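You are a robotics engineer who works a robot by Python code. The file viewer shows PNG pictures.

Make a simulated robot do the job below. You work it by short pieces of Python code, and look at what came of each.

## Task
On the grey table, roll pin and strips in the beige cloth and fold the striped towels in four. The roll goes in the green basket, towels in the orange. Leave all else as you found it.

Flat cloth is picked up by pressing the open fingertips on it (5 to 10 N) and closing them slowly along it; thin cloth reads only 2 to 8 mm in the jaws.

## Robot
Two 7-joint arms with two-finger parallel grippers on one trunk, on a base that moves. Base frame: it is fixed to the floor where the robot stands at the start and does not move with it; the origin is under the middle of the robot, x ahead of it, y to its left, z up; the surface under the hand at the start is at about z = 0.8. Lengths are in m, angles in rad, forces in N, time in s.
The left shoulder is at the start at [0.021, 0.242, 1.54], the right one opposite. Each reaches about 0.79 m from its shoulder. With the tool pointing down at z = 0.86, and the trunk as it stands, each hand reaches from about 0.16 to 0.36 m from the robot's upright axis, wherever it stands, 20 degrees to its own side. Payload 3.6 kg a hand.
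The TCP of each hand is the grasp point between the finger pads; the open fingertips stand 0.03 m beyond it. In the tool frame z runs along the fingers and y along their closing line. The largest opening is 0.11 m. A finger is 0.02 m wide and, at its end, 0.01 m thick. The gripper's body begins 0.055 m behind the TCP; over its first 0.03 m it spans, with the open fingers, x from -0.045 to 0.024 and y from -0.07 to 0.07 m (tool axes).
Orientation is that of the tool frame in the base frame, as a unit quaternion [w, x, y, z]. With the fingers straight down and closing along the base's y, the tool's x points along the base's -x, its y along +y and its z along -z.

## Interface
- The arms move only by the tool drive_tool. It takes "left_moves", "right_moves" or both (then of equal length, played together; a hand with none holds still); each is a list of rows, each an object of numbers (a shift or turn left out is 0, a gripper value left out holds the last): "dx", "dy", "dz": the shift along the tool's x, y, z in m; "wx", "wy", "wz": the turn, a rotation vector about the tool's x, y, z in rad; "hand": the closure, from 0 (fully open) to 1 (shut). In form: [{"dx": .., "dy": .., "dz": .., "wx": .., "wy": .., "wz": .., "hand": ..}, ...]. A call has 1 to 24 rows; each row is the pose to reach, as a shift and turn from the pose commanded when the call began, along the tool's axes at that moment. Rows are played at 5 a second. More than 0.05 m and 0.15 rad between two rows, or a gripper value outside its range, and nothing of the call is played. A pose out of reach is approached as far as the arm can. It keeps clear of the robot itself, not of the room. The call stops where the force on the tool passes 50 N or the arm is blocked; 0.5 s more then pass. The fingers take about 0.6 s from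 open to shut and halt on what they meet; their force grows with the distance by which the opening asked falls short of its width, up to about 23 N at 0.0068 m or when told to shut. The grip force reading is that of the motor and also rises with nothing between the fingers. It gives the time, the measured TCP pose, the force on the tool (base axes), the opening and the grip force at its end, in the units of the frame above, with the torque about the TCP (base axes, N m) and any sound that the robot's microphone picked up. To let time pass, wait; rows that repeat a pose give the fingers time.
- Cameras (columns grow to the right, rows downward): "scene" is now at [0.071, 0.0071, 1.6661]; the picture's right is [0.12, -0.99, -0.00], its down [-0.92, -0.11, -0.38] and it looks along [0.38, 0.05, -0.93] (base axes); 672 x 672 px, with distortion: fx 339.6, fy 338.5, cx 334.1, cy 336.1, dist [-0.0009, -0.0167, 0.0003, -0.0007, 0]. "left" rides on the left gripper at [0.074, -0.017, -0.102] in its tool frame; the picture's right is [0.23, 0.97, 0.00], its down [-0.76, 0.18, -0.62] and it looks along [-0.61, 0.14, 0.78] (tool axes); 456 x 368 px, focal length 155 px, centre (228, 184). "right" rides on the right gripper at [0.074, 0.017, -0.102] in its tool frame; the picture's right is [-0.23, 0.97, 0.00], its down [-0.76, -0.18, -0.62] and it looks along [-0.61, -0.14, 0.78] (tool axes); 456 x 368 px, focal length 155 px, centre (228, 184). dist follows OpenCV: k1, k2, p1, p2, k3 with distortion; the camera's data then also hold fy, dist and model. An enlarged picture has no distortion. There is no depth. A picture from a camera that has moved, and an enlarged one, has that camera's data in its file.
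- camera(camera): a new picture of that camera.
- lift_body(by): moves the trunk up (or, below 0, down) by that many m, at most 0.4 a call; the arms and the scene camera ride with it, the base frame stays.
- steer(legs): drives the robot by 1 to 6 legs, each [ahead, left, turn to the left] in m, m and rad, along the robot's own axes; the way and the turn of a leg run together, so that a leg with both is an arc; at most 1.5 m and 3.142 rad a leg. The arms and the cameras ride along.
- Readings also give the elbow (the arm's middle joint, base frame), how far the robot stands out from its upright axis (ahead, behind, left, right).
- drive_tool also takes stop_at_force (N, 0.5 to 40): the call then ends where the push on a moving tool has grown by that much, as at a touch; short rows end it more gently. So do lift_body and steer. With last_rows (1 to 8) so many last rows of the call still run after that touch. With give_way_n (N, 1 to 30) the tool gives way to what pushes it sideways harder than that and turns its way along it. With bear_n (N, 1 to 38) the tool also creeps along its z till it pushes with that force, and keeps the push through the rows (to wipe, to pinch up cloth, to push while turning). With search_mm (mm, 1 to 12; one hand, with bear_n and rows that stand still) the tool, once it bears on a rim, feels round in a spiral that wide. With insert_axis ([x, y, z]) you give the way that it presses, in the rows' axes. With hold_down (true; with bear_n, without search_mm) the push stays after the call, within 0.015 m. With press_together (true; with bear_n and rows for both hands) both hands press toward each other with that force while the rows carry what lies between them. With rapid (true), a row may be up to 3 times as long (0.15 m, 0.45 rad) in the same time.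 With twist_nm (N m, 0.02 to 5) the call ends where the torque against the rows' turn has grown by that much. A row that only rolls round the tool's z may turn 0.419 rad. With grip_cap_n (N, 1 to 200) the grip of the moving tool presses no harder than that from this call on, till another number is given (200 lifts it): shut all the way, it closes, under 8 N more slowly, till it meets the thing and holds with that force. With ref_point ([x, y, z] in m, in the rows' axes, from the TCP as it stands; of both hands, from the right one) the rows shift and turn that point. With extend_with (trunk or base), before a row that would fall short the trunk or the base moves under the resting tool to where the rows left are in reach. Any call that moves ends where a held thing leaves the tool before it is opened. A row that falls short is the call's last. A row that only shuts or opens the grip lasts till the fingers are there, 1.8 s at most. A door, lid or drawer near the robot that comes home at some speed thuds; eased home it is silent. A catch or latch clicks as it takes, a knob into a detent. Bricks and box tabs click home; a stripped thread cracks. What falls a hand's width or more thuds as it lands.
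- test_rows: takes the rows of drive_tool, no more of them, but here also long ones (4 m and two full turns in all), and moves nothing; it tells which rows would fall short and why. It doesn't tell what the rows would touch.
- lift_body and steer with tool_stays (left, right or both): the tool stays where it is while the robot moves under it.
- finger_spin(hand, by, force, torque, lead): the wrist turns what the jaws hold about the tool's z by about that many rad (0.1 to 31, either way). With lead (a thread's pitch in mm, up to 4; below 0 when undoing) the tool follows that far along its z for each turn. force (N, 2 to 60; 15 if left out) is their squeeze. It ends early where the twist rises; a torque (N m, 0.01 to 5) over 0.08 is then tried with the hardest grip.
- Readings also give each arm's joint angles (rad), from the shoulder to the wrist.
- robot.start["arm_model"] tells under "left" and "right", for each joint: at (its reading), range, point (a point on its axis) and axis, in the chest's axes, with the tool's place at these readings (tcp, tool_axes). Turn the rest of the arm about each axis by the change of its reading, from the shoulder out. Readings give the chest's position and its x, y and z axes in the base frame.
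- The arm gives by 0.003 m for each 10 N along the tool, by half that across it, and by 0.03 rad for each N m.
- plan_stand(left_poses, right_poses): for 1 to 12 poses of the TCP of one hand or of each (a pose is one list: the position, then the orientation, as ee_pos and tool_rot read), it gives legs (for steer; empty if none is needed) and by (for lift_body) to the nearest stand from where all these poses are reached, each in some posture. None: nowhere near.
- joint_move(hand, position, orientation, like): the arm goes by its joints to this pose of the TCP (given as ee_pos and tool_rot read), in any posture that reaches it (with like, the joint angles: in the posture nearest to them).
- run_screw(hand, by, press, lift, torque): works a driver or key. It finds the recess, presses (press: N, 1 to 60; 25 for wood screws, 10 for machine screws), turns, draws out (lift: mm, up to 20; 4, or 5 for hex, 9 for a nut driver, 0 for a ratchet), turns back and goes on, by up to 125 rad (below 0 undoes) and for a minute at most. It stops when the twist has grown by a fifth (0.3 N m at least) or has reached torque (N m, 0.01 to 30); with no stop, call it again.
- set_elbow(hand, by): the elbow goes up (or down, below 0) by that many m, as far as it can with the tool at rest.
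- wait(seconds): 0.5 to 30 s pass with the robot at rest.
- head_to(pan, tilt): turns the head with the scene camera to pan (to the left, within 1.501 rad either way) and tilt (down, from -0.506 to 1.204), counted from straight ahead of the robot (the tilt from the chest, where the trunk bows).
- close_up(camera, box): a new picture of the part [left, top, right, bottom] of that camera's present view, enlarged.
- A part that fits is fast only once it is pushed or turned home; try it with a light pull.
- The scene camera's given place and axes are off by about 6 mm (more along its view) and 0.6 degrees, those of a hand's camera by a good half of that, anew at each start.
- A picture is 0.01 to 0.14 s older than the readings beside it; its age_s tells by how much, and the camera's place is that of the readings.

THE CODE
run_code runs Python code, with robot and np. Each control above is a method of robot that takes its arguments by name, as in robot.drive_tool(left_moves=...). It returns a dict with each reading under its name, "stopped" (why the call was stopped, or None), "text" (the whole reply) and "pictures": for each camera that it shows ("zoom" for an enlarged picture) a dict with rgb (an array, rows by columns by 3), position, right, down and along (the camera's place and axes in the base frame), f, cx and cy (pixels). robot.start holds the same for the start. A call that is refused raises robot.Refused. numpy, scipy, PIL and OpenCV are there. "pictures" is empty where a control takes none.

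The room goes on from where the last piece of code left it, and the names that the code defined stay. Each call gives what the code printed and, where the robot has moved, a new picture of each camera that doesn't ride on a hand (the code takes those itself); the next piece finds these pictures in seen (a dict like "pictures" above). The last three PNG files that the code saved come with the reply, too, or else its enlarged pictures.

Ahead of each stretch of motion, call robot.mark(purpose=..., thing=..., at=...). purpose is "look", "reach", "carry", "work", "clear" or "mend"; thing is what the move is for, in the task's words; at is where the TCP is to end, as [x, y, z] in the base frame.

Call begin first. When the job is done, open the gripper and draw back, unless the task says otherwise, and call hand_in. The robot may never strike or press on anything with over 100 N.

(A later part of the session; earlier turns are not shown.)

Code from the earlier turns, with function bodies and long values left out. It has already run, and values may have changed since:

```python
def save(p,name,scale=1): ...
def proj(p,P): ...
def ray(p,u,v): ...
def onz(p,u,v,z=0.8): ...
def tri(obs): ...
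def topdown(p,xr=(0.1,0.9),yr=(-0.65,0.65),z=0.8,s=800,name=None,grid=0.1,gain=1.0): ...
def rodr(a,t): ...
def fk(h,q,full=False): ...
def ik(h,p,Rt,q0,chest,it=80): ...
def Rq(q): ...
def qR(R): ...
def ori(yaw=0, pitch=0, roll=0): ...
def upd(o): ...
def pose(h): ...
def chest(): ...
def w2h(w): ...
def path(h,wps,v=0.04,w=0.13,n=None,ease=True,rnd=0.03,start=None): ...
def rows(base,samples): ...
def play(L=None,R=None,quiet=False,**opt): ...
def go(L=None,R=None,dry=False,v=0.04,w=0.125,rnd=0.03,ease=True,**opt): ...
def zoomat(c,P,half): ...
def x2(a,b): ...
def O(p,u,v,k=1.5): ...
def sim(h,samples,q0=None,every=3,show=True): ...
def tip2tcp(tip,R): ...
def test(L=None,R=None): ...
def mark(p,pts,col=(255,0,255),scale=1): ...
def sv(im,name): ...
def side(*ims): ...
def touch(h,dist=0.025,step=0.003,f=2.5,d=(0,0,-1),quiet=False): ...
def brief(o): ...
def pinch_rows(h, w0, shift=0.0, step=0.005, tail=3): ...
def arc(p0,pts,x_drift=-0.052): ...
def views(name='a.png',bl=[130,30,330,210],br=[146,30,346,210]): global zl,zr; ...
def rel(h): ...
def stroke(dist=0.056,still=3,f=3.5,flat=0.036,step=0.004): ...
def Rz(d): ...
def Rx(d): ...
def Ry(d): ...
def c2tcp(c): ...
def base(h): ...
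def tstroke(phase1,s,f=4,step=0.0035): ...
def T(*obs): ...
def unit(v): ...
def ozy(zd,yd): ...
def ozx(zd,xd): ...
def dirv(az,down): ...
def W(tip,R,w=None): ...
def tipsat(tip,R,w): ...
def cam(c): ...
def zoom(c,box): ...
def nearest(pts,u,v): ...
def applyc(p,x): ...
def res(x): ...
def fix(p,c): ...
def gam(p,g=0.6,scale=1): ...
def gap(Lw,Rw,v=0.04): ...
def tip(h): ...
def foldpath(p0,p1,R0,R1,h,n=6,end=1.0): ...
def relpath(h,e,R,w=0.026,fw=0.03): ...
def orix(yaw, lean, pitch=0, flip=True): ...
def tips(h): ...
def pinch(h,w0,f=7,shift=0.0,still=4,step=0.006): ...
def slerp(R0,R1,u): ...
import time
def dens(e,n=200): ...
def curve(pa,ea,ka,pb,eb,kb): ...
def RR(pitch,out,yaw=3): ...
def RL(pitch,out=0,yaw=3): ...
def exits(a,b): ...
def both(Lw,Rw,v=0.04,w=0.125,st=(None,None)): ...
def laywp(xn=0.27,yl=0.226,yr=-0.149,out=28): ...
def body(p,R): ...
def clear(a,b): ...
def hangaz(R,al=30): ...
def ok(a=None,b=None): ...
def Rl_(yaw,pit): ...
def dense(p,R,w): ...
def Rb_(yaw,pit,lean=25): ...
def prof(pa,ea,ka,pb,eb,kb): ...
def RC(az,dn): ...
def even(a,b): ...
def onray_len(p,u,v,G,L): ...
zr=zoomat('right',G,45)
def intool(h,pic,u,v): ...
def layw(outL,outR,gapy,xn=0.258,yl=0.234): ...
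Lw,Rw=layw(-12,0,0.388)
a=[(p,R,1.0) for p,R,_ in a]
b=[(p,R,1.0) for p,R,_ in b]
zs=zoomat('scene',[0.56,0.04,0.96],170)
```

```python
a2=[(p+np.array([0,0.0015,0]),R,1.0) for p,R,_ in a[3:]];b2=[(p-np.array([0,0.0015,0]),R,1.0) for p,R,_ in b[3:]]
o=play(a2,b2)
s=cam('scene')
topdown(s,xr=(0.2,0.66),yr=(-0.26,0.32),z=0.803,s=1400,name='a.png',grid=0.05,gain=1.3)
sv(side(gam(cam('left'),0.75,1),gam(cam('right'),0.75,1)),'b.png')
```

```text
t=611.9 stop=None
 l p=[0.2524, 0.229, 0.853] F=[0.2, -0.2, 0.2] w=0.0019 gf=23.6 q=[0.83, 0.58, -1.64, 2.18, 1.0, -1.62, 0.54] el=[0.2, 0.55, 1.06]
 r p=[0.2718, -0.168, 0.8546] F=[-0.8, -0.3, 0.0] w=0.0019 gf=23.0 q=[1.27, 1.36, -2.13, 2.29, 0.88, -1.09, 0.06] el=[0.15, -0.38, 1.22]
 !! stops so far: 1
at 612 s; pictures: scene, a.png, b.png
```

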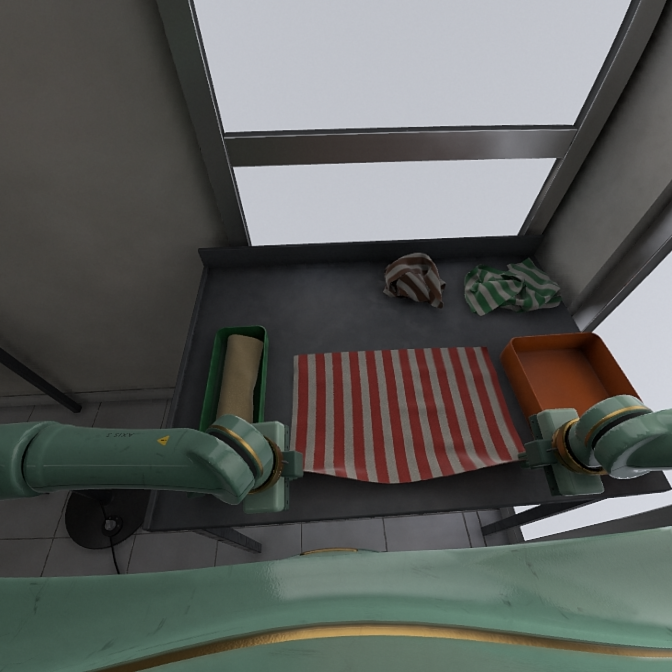

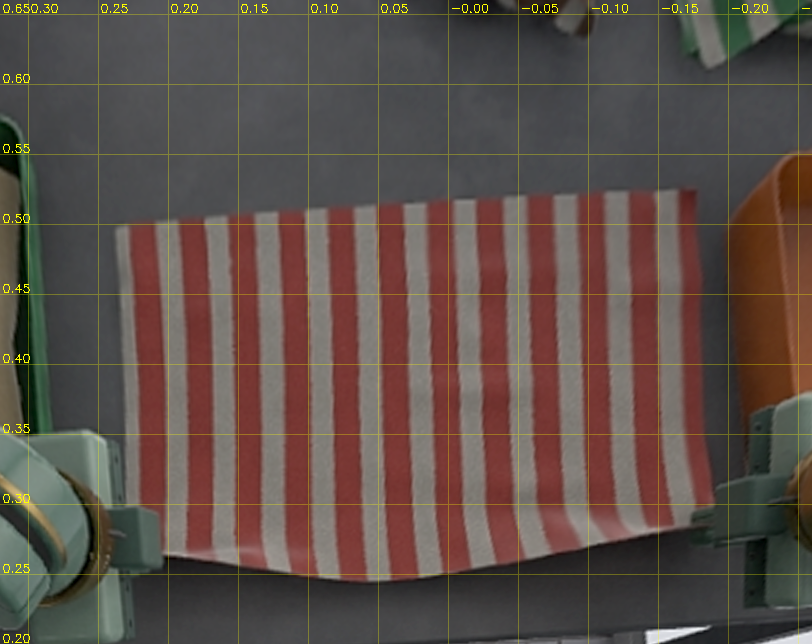

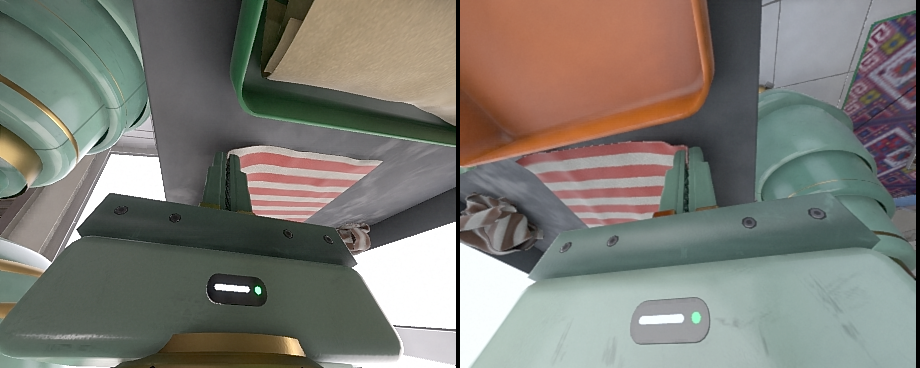

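```python
zl=zoomat('left',[0.498,0.238,0.803],30);zr=zoomat('right',[0.524,-0.177,0.803],30)
zsl=zoomat('scene',[0.498,0.238,0.803],20);zsr=zoomat('scene',[0.524,-0.177,0.803],20)
sv(side(gam(zl,0.75,1),gam(zr,0.75,1)),'a.png');sv(side(gam(zsl,0.75,0.7),gam(zsr,0.75,0.7)),'b.png')
jl=zoom('left',[195,130,265,186]);jr=zoom('right',[195,130,265,186]);sv(side(gam(jl,0.6,1),gam(jr,0.6,1)),'c.png')
```

```text
at 612 s; pictures: a.png, b.png, c.png
```

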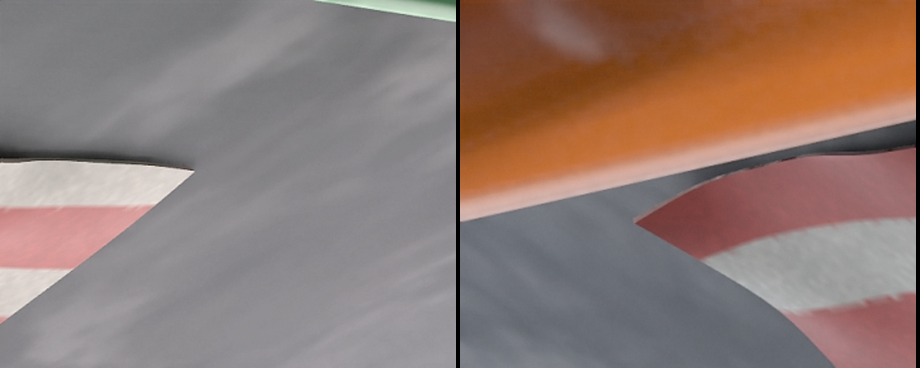

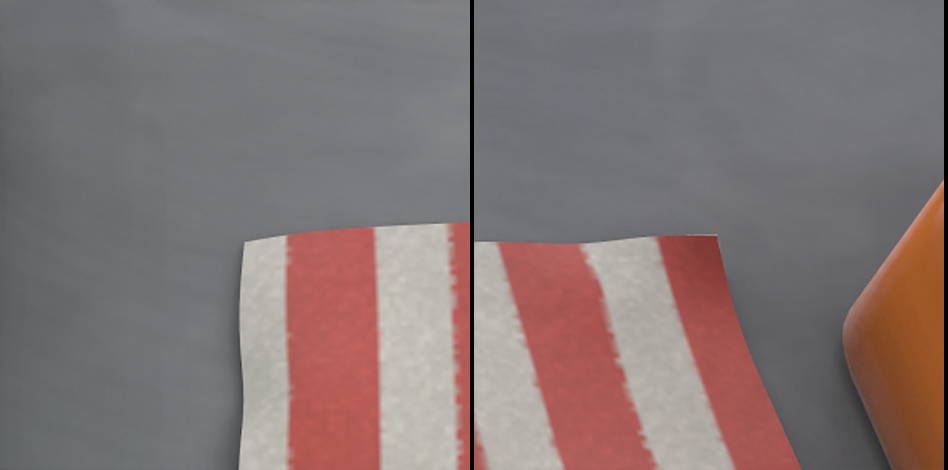

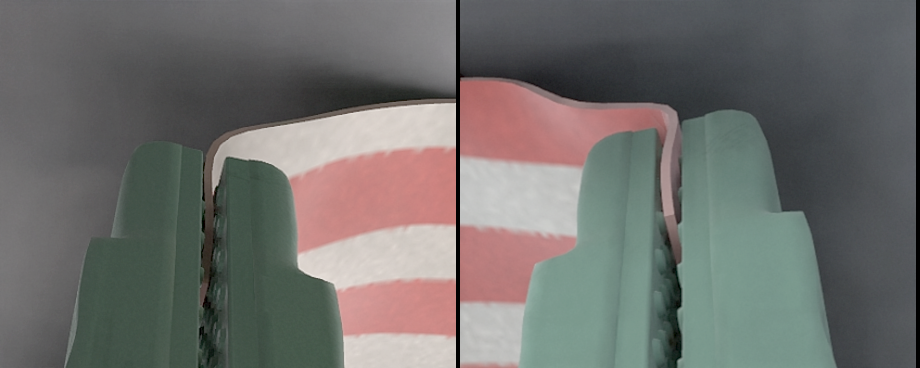

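```python
FL=T((zl,194,171,1),(zsl,245,242,0.7));FR=T((zr,635-460,220,1),(zsr,718-474,235,0.7))
print(onz(zl,194,171,0.804),onz(zr,175,220,0.806))
cL=intool('left',jl,207,250);cR=intool('right',jr,668-460,214);print('corners in tool',cL,cR)
print(tip('left'),tip('right'))
```

```text
[0.4995 0.236  0.797 ] [0.0007 0.0007]
[ 0.5187 -0.1754  0.8143] [0.0026 0.0026]
[0.484  0.2401 0.804 ] [ 0.5399 -0.1723  0.806 ]
corners in tool [0.0027 0.     0.0134] [0.007  0.     0.0089]
[0.258  0.2231 0.8241] [ 0.2769 -0.1677  0.825 ]
at 612 s; pictures: none, as the robot has not moved
```

```python
EL=np.array([0.4745,0.2255,0.818]);ER=np.array([0.4975,-0.1670,0.817])
Lw=foldpath(tip('left'),EL,RL(10,-12),RL(-11,-12),0.085);Rw=foldpath(tip('right'),ER,RR(10,0),RR(-11,0),0.085)
a,b=both(Lw,Rw,v=0.022,w=0.1);t=ok(a,b);print(t,len(a));print(exits(a,b));sim('left',a,every=5);sim('right',b,every=5)
if 'every row' in t:
    robot.mark(purpose="mend",thing="red striped towel",at=[float(v) for v in b[-1][0]])
    o=play([(p,R,1.0) for p,R,_ in a],[(p,R,1.0) for p,R,_ in b])
    s=cam('scene');topdown(s,xr=(0.3,0.6),yr=(-0.26,0.32),z=0.803,s=1400,name='a.png',grid=0.05,gain=1.3)
    jl=zoom('left',[160,100,300,213]);jr=zoom('right',[160,100,300,213]);sv(side(gam(jl,0.7,1),gam(jr,0.7,1)),'b.png')
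```

```text
every row is in reach 16
[0.378 0.378 0.378 0.378 0.378 0.378 0.378 0.379 0.379 0.379 0.379 0.379
 0.379 0.379 0.379 0.379]
l 0 [0.261 0.229 0.861] el [0.2  0.55 1.07] q [ 0.86  0.58 -1.62  2.18  1.06 -1.63  0.53] err 0.0000
l 5 [0.337 0.23  0.92 ] el [0.25 0.55 1.12] q [ 1.08  0.55 -1.49  2.03  1.52 -1.64  0.36] err 0.0000
l 10 [0.421 0.231 0.9  ] el [0.27 0.51 1.12] q [ 1.12  0.41 -1.41  1.55  1.75 -1.62  0.  ] err 0.0000
l 15 [0.48  0.232 0.847] el [0.29 0.44 1.11] q [ 1.1   0.17 -1.36  0.96  1.83 -1.6  -0.37] err 0.0000
r 0 [ 0.28  -0.168  0.862] el [ 0.15 -0.38  1.22] q [ 1.31  1.36 -2.12  2.28  0.96 -1.11  0.02] err 0.0000
r 5 [ 0.358 -0.167  0.921] el [ 0.19 -0.37  1.24] q [ 1.55  1.27 -2.02  2.12  1.57 -1.31 -0.24] err 0.0000
r 10 [ 0.444 -0.167  0.9  ] el [ 0.26 -0.32  1.23] q [ 1.53  0.98 -1.98  1.64  1.9  -1.35 -0.51] err 0.0000
r 15 [ 0.503 -0.167  0.846] el [ 0.31 -0.25  1.19] q [ 1.38  0.7  -1.92  1.08  2.11 -1.39 -0.79] err 0.0000
t=615.6 stop=None
 l p=[0.4802, 0.2308, 0.8468] F=[0.1, 0.1, 0.6] w=0.0019 gf=22.8 q=[1.1, 0.16, -1.36, 0.95, 1.82, -1.61, -0.37] el=[0.29, 0.44, 1.11]
 r p=[0.5027, -0.1656, 0.8472] F=[-0.2, -0.2, -0.5] w=0.0019 gf=23.0 q=[1.36, 0.7, -1.89, 1.09, 2.08, -1.41, -0.78] el=[0.31, -0.25, 1.18]
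 !! stops so far: 1
at 616 s; pictures: scene, a.png, b.png
```

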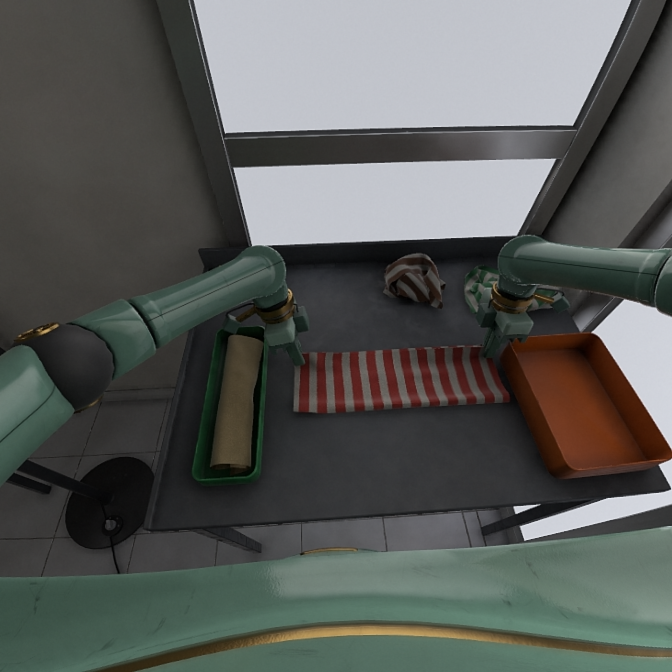

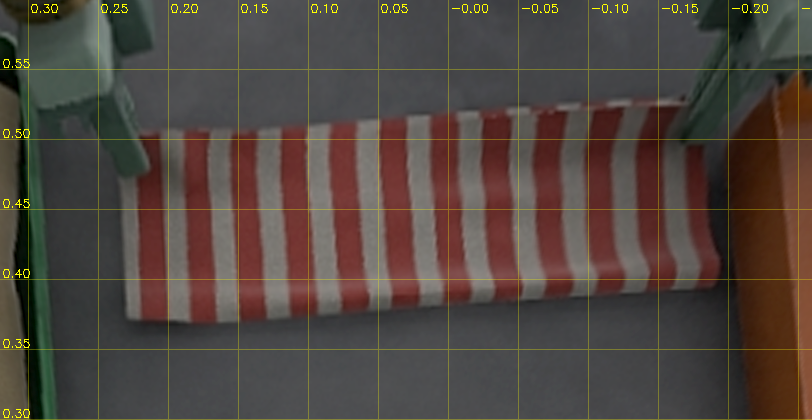

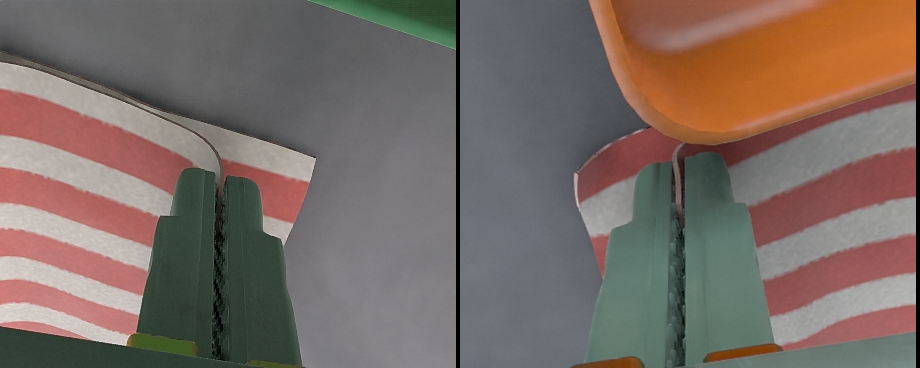

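```python
print(onz(jl,316,157,0.804)-tip('left'),onz(jr,113,175,0.81)-tip('right'))
tl,tr=tip('left'),tip('right');Rl,Rr=pose('left')[1],pose('right')[1]
dl=np.array([0.002,0,0]);dr=np.array([0.0,-0.003,0])
a0=[W(tl+dl,Rl,0.0),W(tl+dl,Rl,0.026)];b0=[W(tr+dr,Rr,0.0),W(tr+dr,Rr,0.026)]
Lw=[W(tl+dl+[0.02,0.001,0.004],RL(-6,-12),0.026),W(tl+[0.015,0.004,0.06],RL(2,-8),0.03),W([0.44,0.29,1.0],RL(25,0,5),0.05)]
Rh=orix(5,30)
Rw=[W(tr+dr+[0.02,0.001,0.004],RR(-6,0),0.026),W(tr+[0.015,0.003,0.06],RR(2,0),0.03),W([0.49,-0.06,0.91],slerp(RR(2,0),Rh,0.6),0.055),W([0.465,0.033,0.885],Rh,0.07)]
a=path('left',Lw,0.025,0.13,rnd=0.008,start=a0[-1]);b=path('right',Rw,0.025,0.13,rnd=0.008,start=b0[-1])
a,b=even(a0+a,b0+b);t=ok(a,b);print(t,len(a));sim('right',b,every=4);print(clear(a,b).min());print(Rh)
```

```text
[ 0.0228  0.0173 -0.014 ] [ 0.0308 -0.0088 -0.0077]
every row is in reach 21
r 0 [ 0.503 -0.169  0.847] el [ 0.31 -0.25  1.18] q [ 1.36  0.71 -1.89  1.08  2.09 -1.41 -0.79] err 0.0000
r 4 [ 0.515 -0.165  0.887] el [ 0.29 -0.28  1.21] q [ 1.45  0.83 -1.89  1.33  1.91 -1.29 -0.67] err 0.0000
r 8 [ 0.5   -0.124  0.919] el [ 0.29 -0.29  1.23] q [ 1.53  0.87 -1.93  1.65  1.65 -1.29 -0.66] err 0.0000
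r 12 [ 0.485 -0.074  0.934] el [ 0.3  -0.28  1.24] q [ 1.56  0.83 -1.95  1.85  1.41 -1.33 -0.77] err 0.0000
r 16 [ 0.465 -0.014  0.925] el [ 0.31 -0.26  1.22] q [ 1.52  0.73 -2.    1.97  1.16 -1.35 -0.91] err 0.0000
r 20 [0.45  0.032 0.911] el [ 0.33 -0.23  1.21] q [ 1.48  0.62 -2.04  2.    0.98 -1.35 -1.04] err 0.0001
0.135
[[ 0.8627  0.0872  0.4981]
 [ 0.0755 -0.9962  0.0436]
 [ 0.5    -0.     -0.866 ]]
at 616 s; pictures: scene
```

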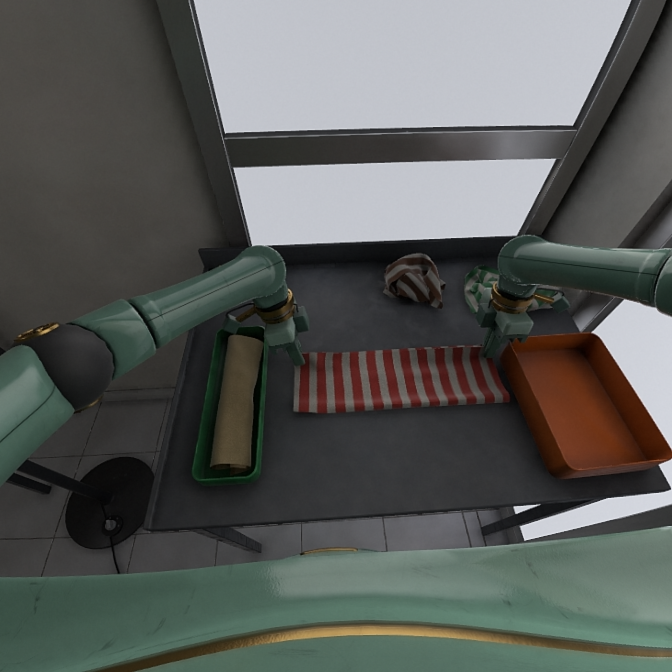

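```python
dl=np.array([-0.001,0.004,0]);dr=np.array([0.001,-0.001,0])
a0=[(tip2tcp(tl+dl,Rl),Rl,1.0),W(tl+dl,Rl,0.026)];b0=[(tip2tcp(tr+dr,Rr),Rr,1.0),W(tr+dr,Rr,0.026)]
Lw[0]=W(tl+dl+[0.02,0.001,0.004],RL(-6,-12),0.026);Rw[0]=W(tr+dr+[0.02,0.001,0.004],RR(-6,0),0.026)
a=path('left',Lw,0.025,0.13,rnd=0.008,start=a0[-1]);b=path('right',Rw,0.025,0.13,rnd=0.008,start=b0[-1])
robot.mark(purpose="mend",thing="red striped towel",at=[0.45,0.032,0.911])
o=play(a0+[a0[-1]],b0+[b0[-1]],quiet=True)
a,b=even(a,b);o=play(a,b)
s=cam('scene');topdown(s,xr=(0.3,0.6),yr=(-0.26,0.32),z=0.805,s=1400,name='a.png',grid=0.05,gain=1.3)
r=cam('right');sv(gam(r,0.8,2),'b.png')
```

```text
t=620.8 stop=None
 l p=[0.4273, 0.2895, 1.027] F=[0.2, 0.1, 0.4] w=0.0500 gf=0.1 q=[1.39, 0.6, -1.51, 2.1, 1.52, -1.9, 0.54] el=[0.28, 0.56, 1.2]
 r p=[0.4496, 0.032, 0.9108] F=[-1.0, -0.7, 0.5] w=0.0689 gf=0.0 q=[1.49, 0.62, -2.05, 2.0, 0.98, -1.35, -1.03] el=[0.33, -0.23, 1.21]
 !! stops so far: 1
at 621 s; pictures: scene, a.png, b.png
```

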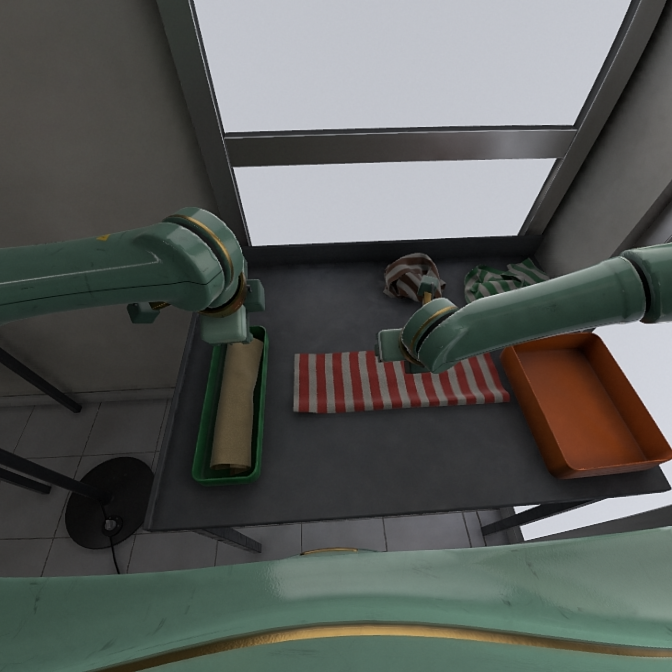

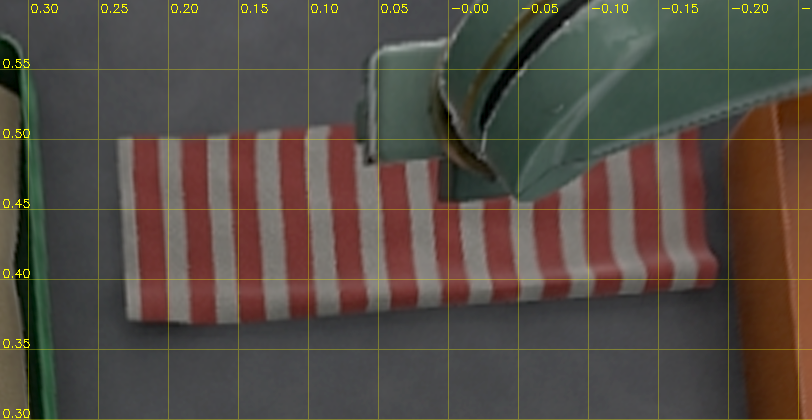

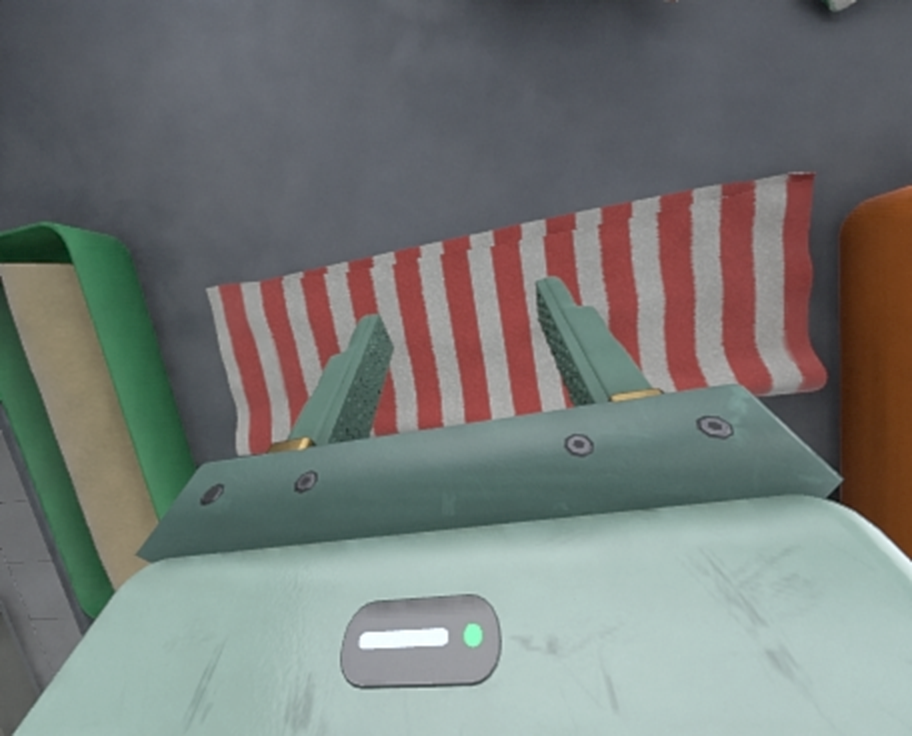

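```python
zr=zoomat('right',[0.47,0.03,0.805],170)
topdown(zr,xr=(0.36,0.56),yr=(-0.2,0.26),z=0.806,s=2000,name='a.png',grid=0.02,gain=1.3)
print(onz(r,207/2,288/2,0.805),onz(r,814/2,173/2,0.81))
```

```text
[0.5089 0.2408 0.805 ] [ 0.5259 -0.1828  0.81  ]
at 621 s; pictures: a.png
```

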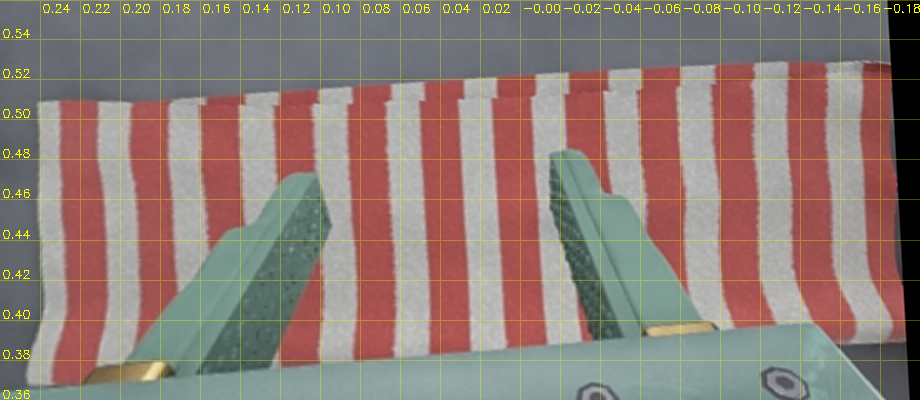

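```python
Rh=orix(4,30);Pm=np.array([0.475,0.0315,0.824])
robot.mark(purpose="mend",thing="red striped towel",at=[0.46,0.03,0.835])
o=go(R=[W(Pm,Rh,0.07)],v=0.022,quiet=True)
o=touch('right',0.022,0.003,2.5,quiet=True);print(tip('right'))
o=pinch('right',0.07,f=8,shift=0,still=3,step=0.007)
zr=zoomat('right',[0.47,0.03,0.81],110);sv(gam(zr,0.75,2),'a.png')
```

```text
t=624.0 stop=stopped in row 7 (right hand): the force on the tool changed by as much as was asked; the commanded pose now lies on the row's line, as far along as the tool got
 l p=[0.4275, 0.2897, 1.0277] F=[0.2, -0.2, 0.8] w=0.0500 gf=0.0 q=[1.39, 0.6, -1.51, 2.1, 1.52, -1.9, 0.54] el=[0.28, 0.56, 1.2]
 r p=[0.4605, 0.0307, 0.8343] F=[-1.2, -0.7, 1.2] w=0.0689 gf=0.1 q=[1.32, 0.55, -2.07, 1.76, 0.81, -1.2, -1.05] el=[0.32, -0.21, 1.16]
 !! stops so far: 1
 !! stopped in row 7 (right hand): the force on the tool changed by as much as was asked; the commanded pose now lies on the row's line, as far along as the tool got
[0.4754 0.0318 0.8083]
press [0.4602 0.0308 0.8333] [-1.2, -2.1, 10.2]
t=634.1 stop=None
 l p=[0.4274, 0.2897, 1.0278] F=[0.3, -0.2, 0.5] w=0.0500 gf=0.2 q=[1.39, 0.6, -1.51, 2.1, 1.52, -1.9, 0.54] el=[0.28, 0.56, 1.2]
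 r p=[0.4602, 0.031, 0.8333] F=[-1.1, -1.4, 6.7] w=0.0059 gf=3.2 q=[1.32, 0.55, -2.06, 1.76, 0.8, -1.2, -1.05] el=[0.32, -0.21, 1.16]
 !! stops so far: 1
at 634 s; pictures: scene, a.png
```

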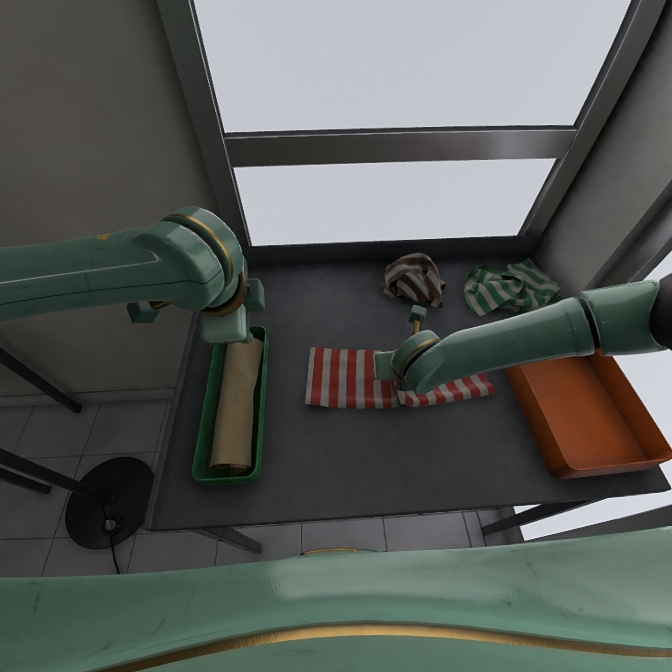

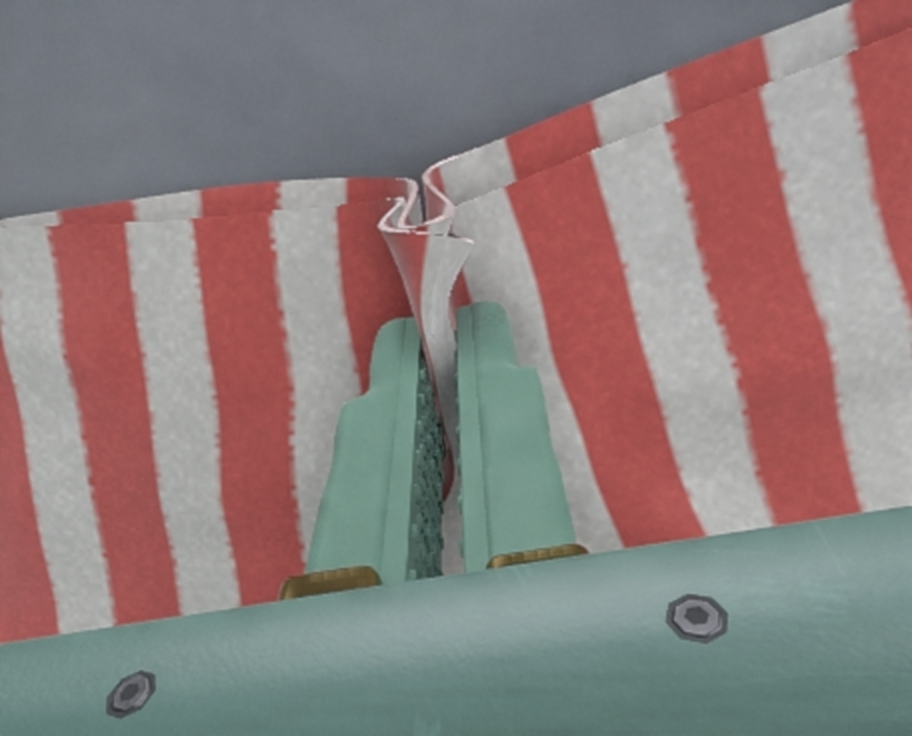

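```python
P=tip('right')
Rk=orix(-86,30,34)
wp=[W(P+[0,0,0.06],Rh),W([0.485,0.028,0.98],Rh),W([0.50,0.02,1.06],Rh)]
b=path('right',wp,v=0.025)
robot.mark(purpose="mend",thing="red striped towel",at=[0.306,-0.32,0.855])
o=play(R=[(p,Q,1.0) for p,Q,_ in b])
zs=zoomat('scene',[0.49,0.02,0.95],100);sv(gam(zs,0.7,1),'a.png');sv(gam(cam('right'),0.75,2),'b.png')
```

```text
t=637.0 stop=None
 l p=[0.4279, 0.2897, 1.0275] F=[0.1, -0.3, 0.3] w=0.0500 gf=0.1 q=[1.39, 0.6, -1.51, 2.09, 1.52, -1.9, 0.54] el=[0.28, 0.56, 1.2]
 r p=[0.4858, 0.0189, 1.0832] F=[-1.2, -0.6, 0.0] w=0.0041 gf=23.3 q=[1.88, 0.73, -1.9, 2.09, 1.52, -1.48, -1.23] el=[0.31, -0.26, 1.31]
 !! stops so far: 1
at 638 s; pictures: scene, a.png, b.png
```

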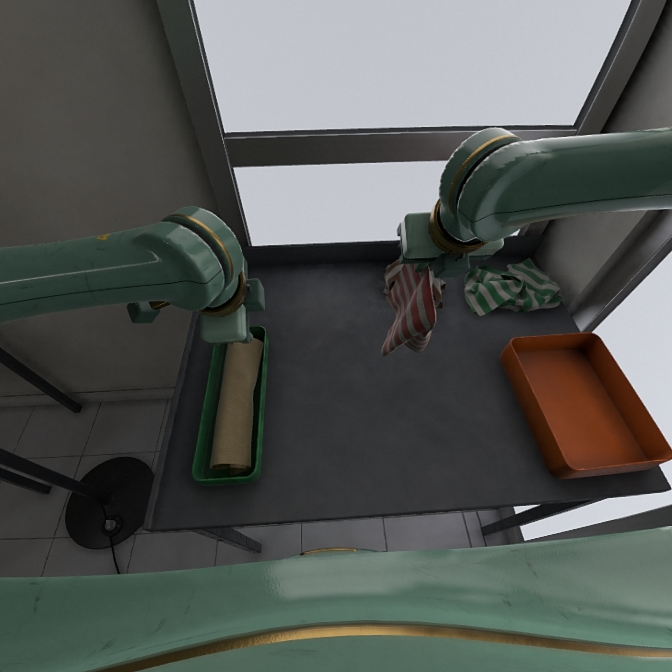

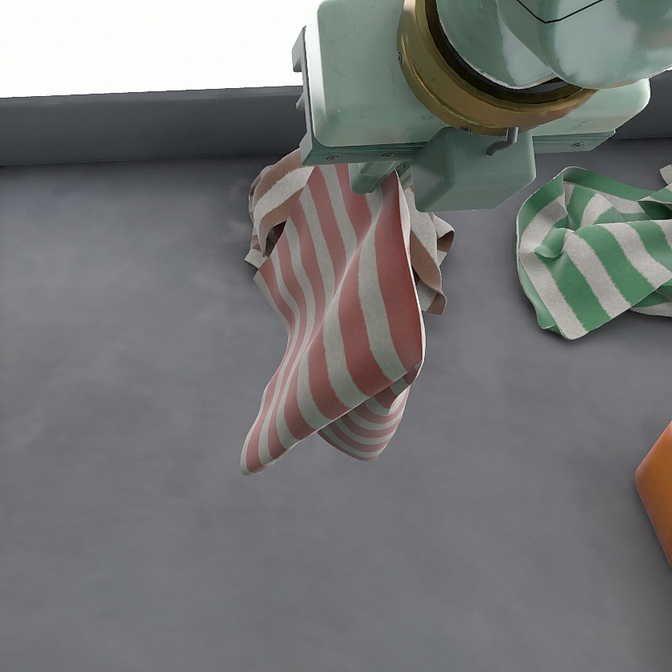

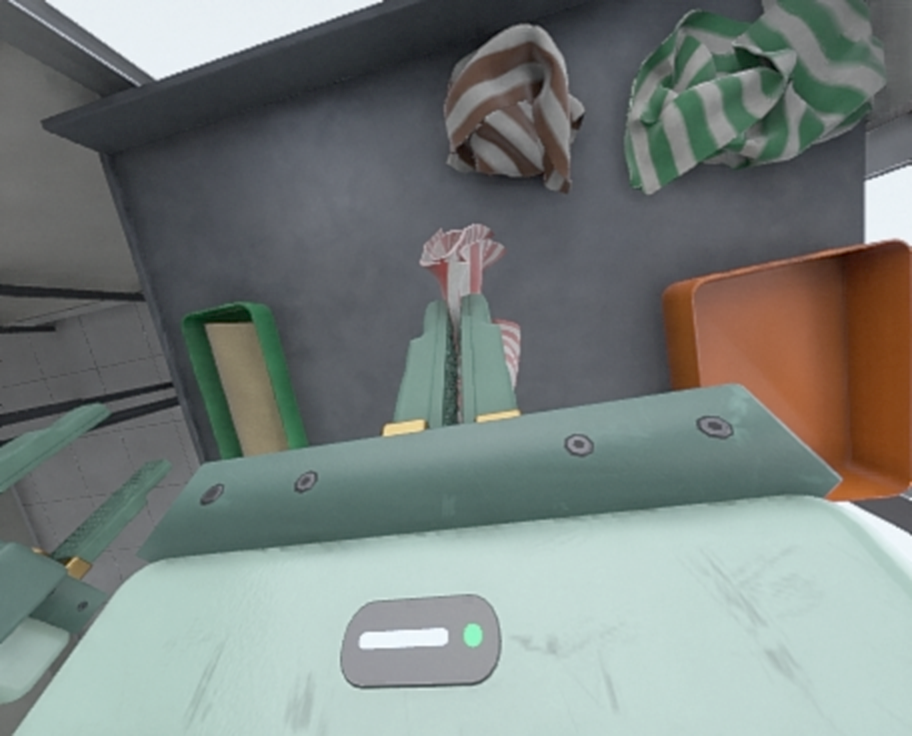

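```python
dB=np.array([-0.017,-0.005,0])
wp=[W([0.535,-0.15,1.07],slerp(Rh,Rk,0.55)),W(np.array([0.578,-0.295,1.06])+dB,Rk)]
b=path('right',wp,v=0.03,w=0.11)
wl=[W(np.array([0.582,-0.277,1.005])+dB,Rl_(-82,35)),W(np.array([0.52,-0.286,0.995])+dB,Rl_(-80,38)),W(np.array([0.465,-0.298,0.973])+dB,Rl_(-79,38))]
b2=path('right',wl,v=0.02,start=b[-1])
t=ok(None,b+b2);print(t);q,e=sim('right',b+b2,every=4)
if 'every row' in t:
    o=play(R=[(p,Q,1.0) for p,Q,_ in b]);time.sleep(1.0)
    zs=zoomat('scene',[0.56,-0.29,0.94],110);sv(gam(zs,0.75,1),'a.png');sv(gam(cam('right'),0.75,2),'b.png')
```

```text
every row is in reach
r 0 [0.488 0.009 1.084] el [ 0.31 -0.26  1.31] q [ 1.88  0.75 -1.91  2.1   1.5  -1.48 -1.19] err 0.0002
r 4 [ 0.501 -0.06   1.088] el [ 0.28 -0.3   1.31] q [ 1.88  0.91 -1.94  2.15  1.38 -1.54 -0.86] err 0.0000
r 8 [ 0.514 -0.133  1.091] el [ 0.25 -0.33  1.3 ] q [ 1.88  1.04 -1.96  2.12  1.3  -1.6  -0.56] err 0.0000
r 12 [ 0.53  -0.21   1.087] el [ 0.23 -0.35  1.29] q [ 1.85  1.13 -1.96  2.02  1.24 -1.63 -0.3 ] err 0.0000
r 16 [ 0.544 -0.277  1.082] el [ 0.22 -0.35  1.28] q [ 1.82  1.17 -1.96  1.86  1.23 -1.62 -0.1 ] err 0.0003
r 20 [ 0.543 -0.273  1.038] el [ 0.22 -0.35  1.27] q [ 1.73  1.15 -1.99  1.85  1.09 -1.5  -0.04] err 0.0000
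r 24 [ 0.486 -0.278  1.013] el [ 0.18 -0.38  1.26] q [ 1.67  1.32 -2.04  2.07  0.87 -1.48  0.07] err 0.0000
r 28 [ 0.429 -0.29   0.993] el [ 0.13 -0.39  1.25] q [ 1.61  1.47 -2.1   2.21  0.71 -1.46  0.11] err 0.0002
t=642.8 stop=None
 l p=[0.4276, 0.2895, 1.0275] F=[0.5, -0.1, 0.2] w=0.0500 gf=0.0 q=[1.4, 0.6, -1.51, 2.1, 1.52, -1.9, 0.54] el=[0.28, 0.56, 1.2]
 r p=[0.5458, -0.2854, 1.08] F=[-1.0, -0.3, 0.4] w=0.0038 gf=22.8 q=[1.83, 1.17, -1.96, 1.84, 1.24, -1.61, -0.08] el=[0.22, -0.35, 1.28]
 !! stops so far: 1
at 644 s; pictures: scene, a.png, b.png
```

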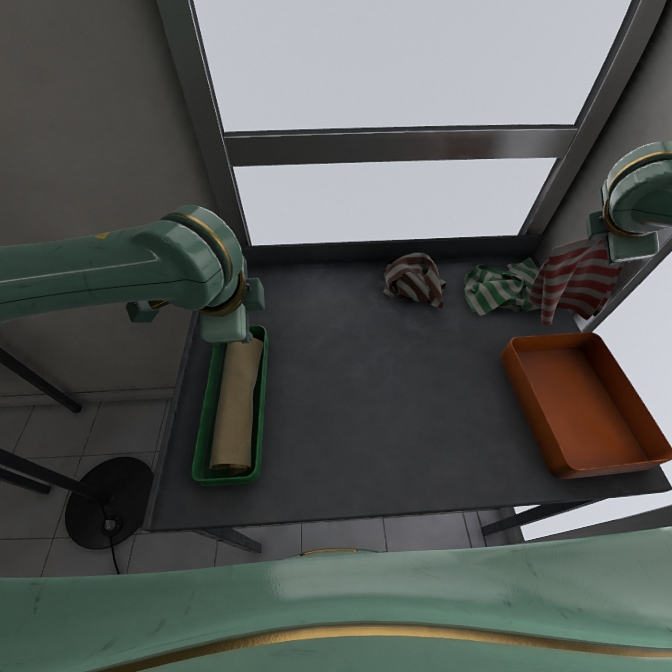

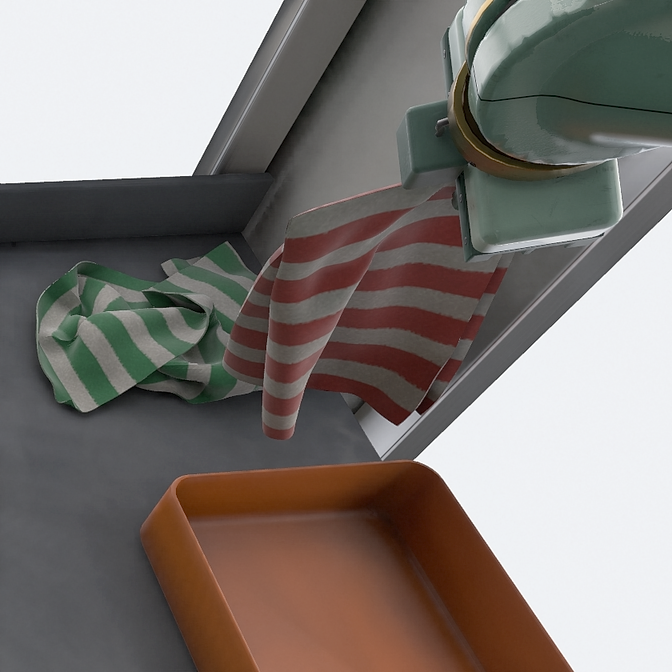

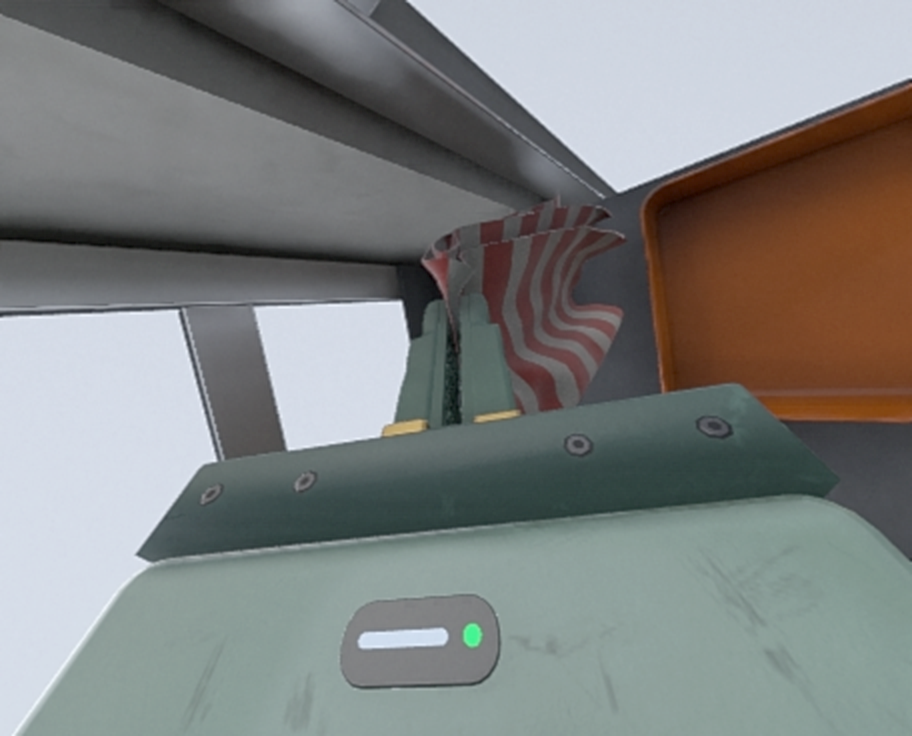

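```python
wl2=wl+[W(np.array([0.415,-0.309,0.94])+dB,Rl_(-78,35))]
b2=path('right',wl2,v=0.02)
o=play(R=[(p,Q,1.0) for p,Q,_ in b2])
zs=zoomat('scene',[0.47,-0.29,0.88],80);sv(gam(zs,0.75,1),'a.png');sv(gam(cam('right'),0.75,2),'b.png')
```

```text
t=646.9 stop=None
 l p=[0.4276, 0.2895, 1.0277] F=[0.5, -0.3, 0.3] w=0.0500 gf=0.1 q=[1.4, 0.6, -1.51, 2.1, 1.52, -1.91, 0.54] el=[0.28, 0.56, 1.2]
 r p=[0.3807, -0.3018, 0.9609] F=[-0.9, -0.5, 0.7] w=0.0038 gf=23.1 q=[1.48, 1.57, -2.1, 2.27, 0.58, -1.41, 0.11] el=[0.1, -0.4, 1.25]
 !! stops so far: 1
at 647 s; pictures: scene, a.png, b.png
```

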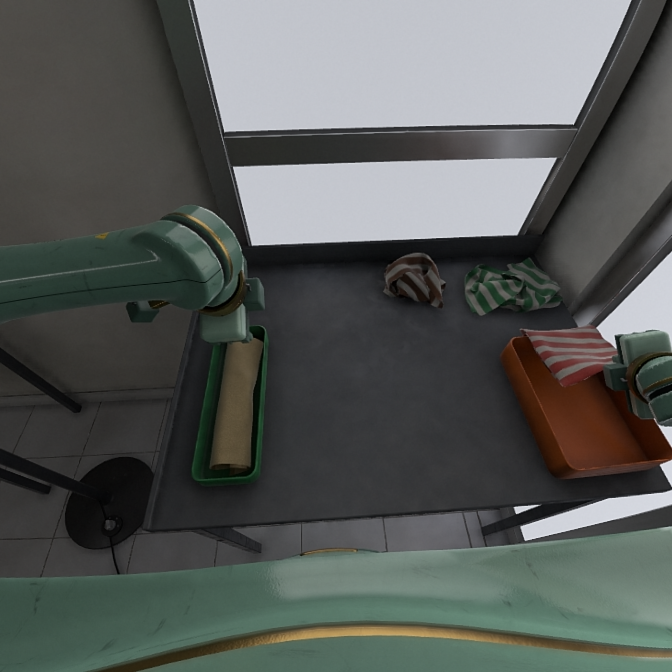

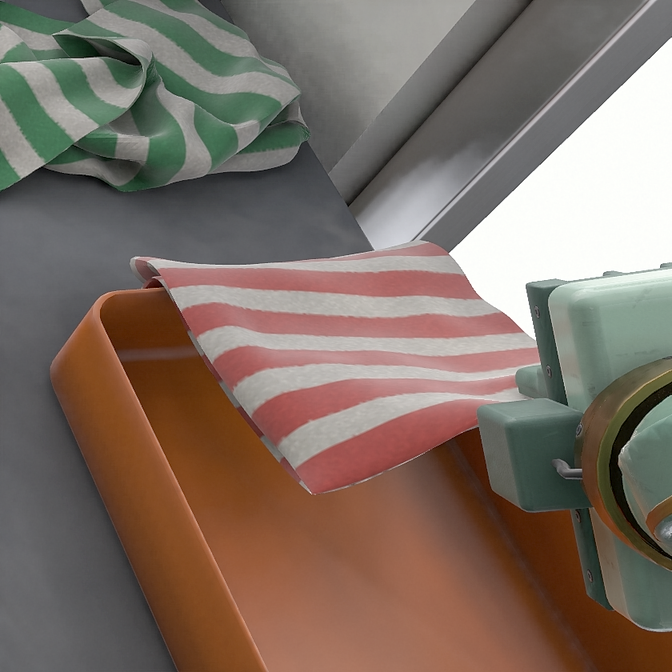

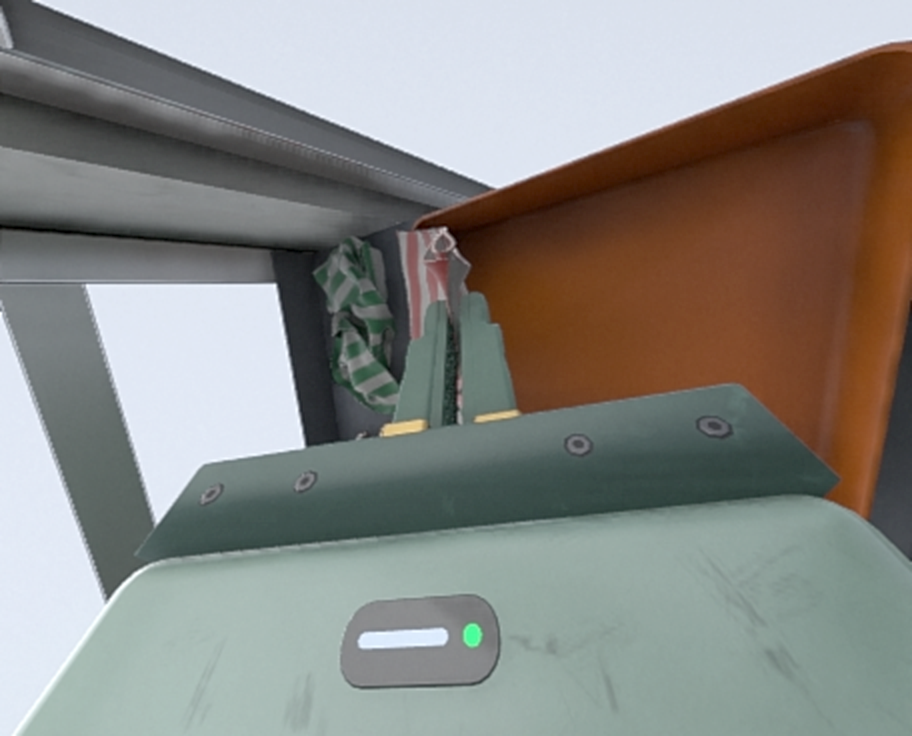

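```python
wl3=[W([0.358,-0.319,0.903],Rl_(-78,31)),W([0.33,-0.325,0.862],Rl_(-78,27)),W([0.316,-0.329,0.833],Rl_(-78,24))]
b=path('right',wl3,v=0.018);t=ok(None,b);print(t)
if 'every row' in t:
    o=play(R=[(p,Q,1.0) for p,Q,_ in b])
    zs=zoomat('scene',[0.40,-0.30,0.83],78);sv(gam(zs,0.75,1),'a.png');r=cam('right');sv(gam(r,0.75,2),'b.png')
```

```text
every row is in reach
t=649.4 stop=None
 l p=[0.4276, 0.2895, 1.0277] F=[0.3, -0.3, 0.2] w=0.0500 gf=0.1 q=[1.4, 0.6, -1.51, 2.1, 1.52, -1.91, 0.54] el=[0.28, 0.56, 1.2]
 r p=[0.302, -0.3167, 0.8559] F=[-0.8, -0.4, 1.0] w=0.0038 gf=22.6 q=[1.23, 1.46, -2.23, 2.14, 0.41, -1.35, 0.28] el=[0.12, -0.39, 1.23]
 !! stops so far: 1
at 649 s; pictures: scene, a.png, b.png
```

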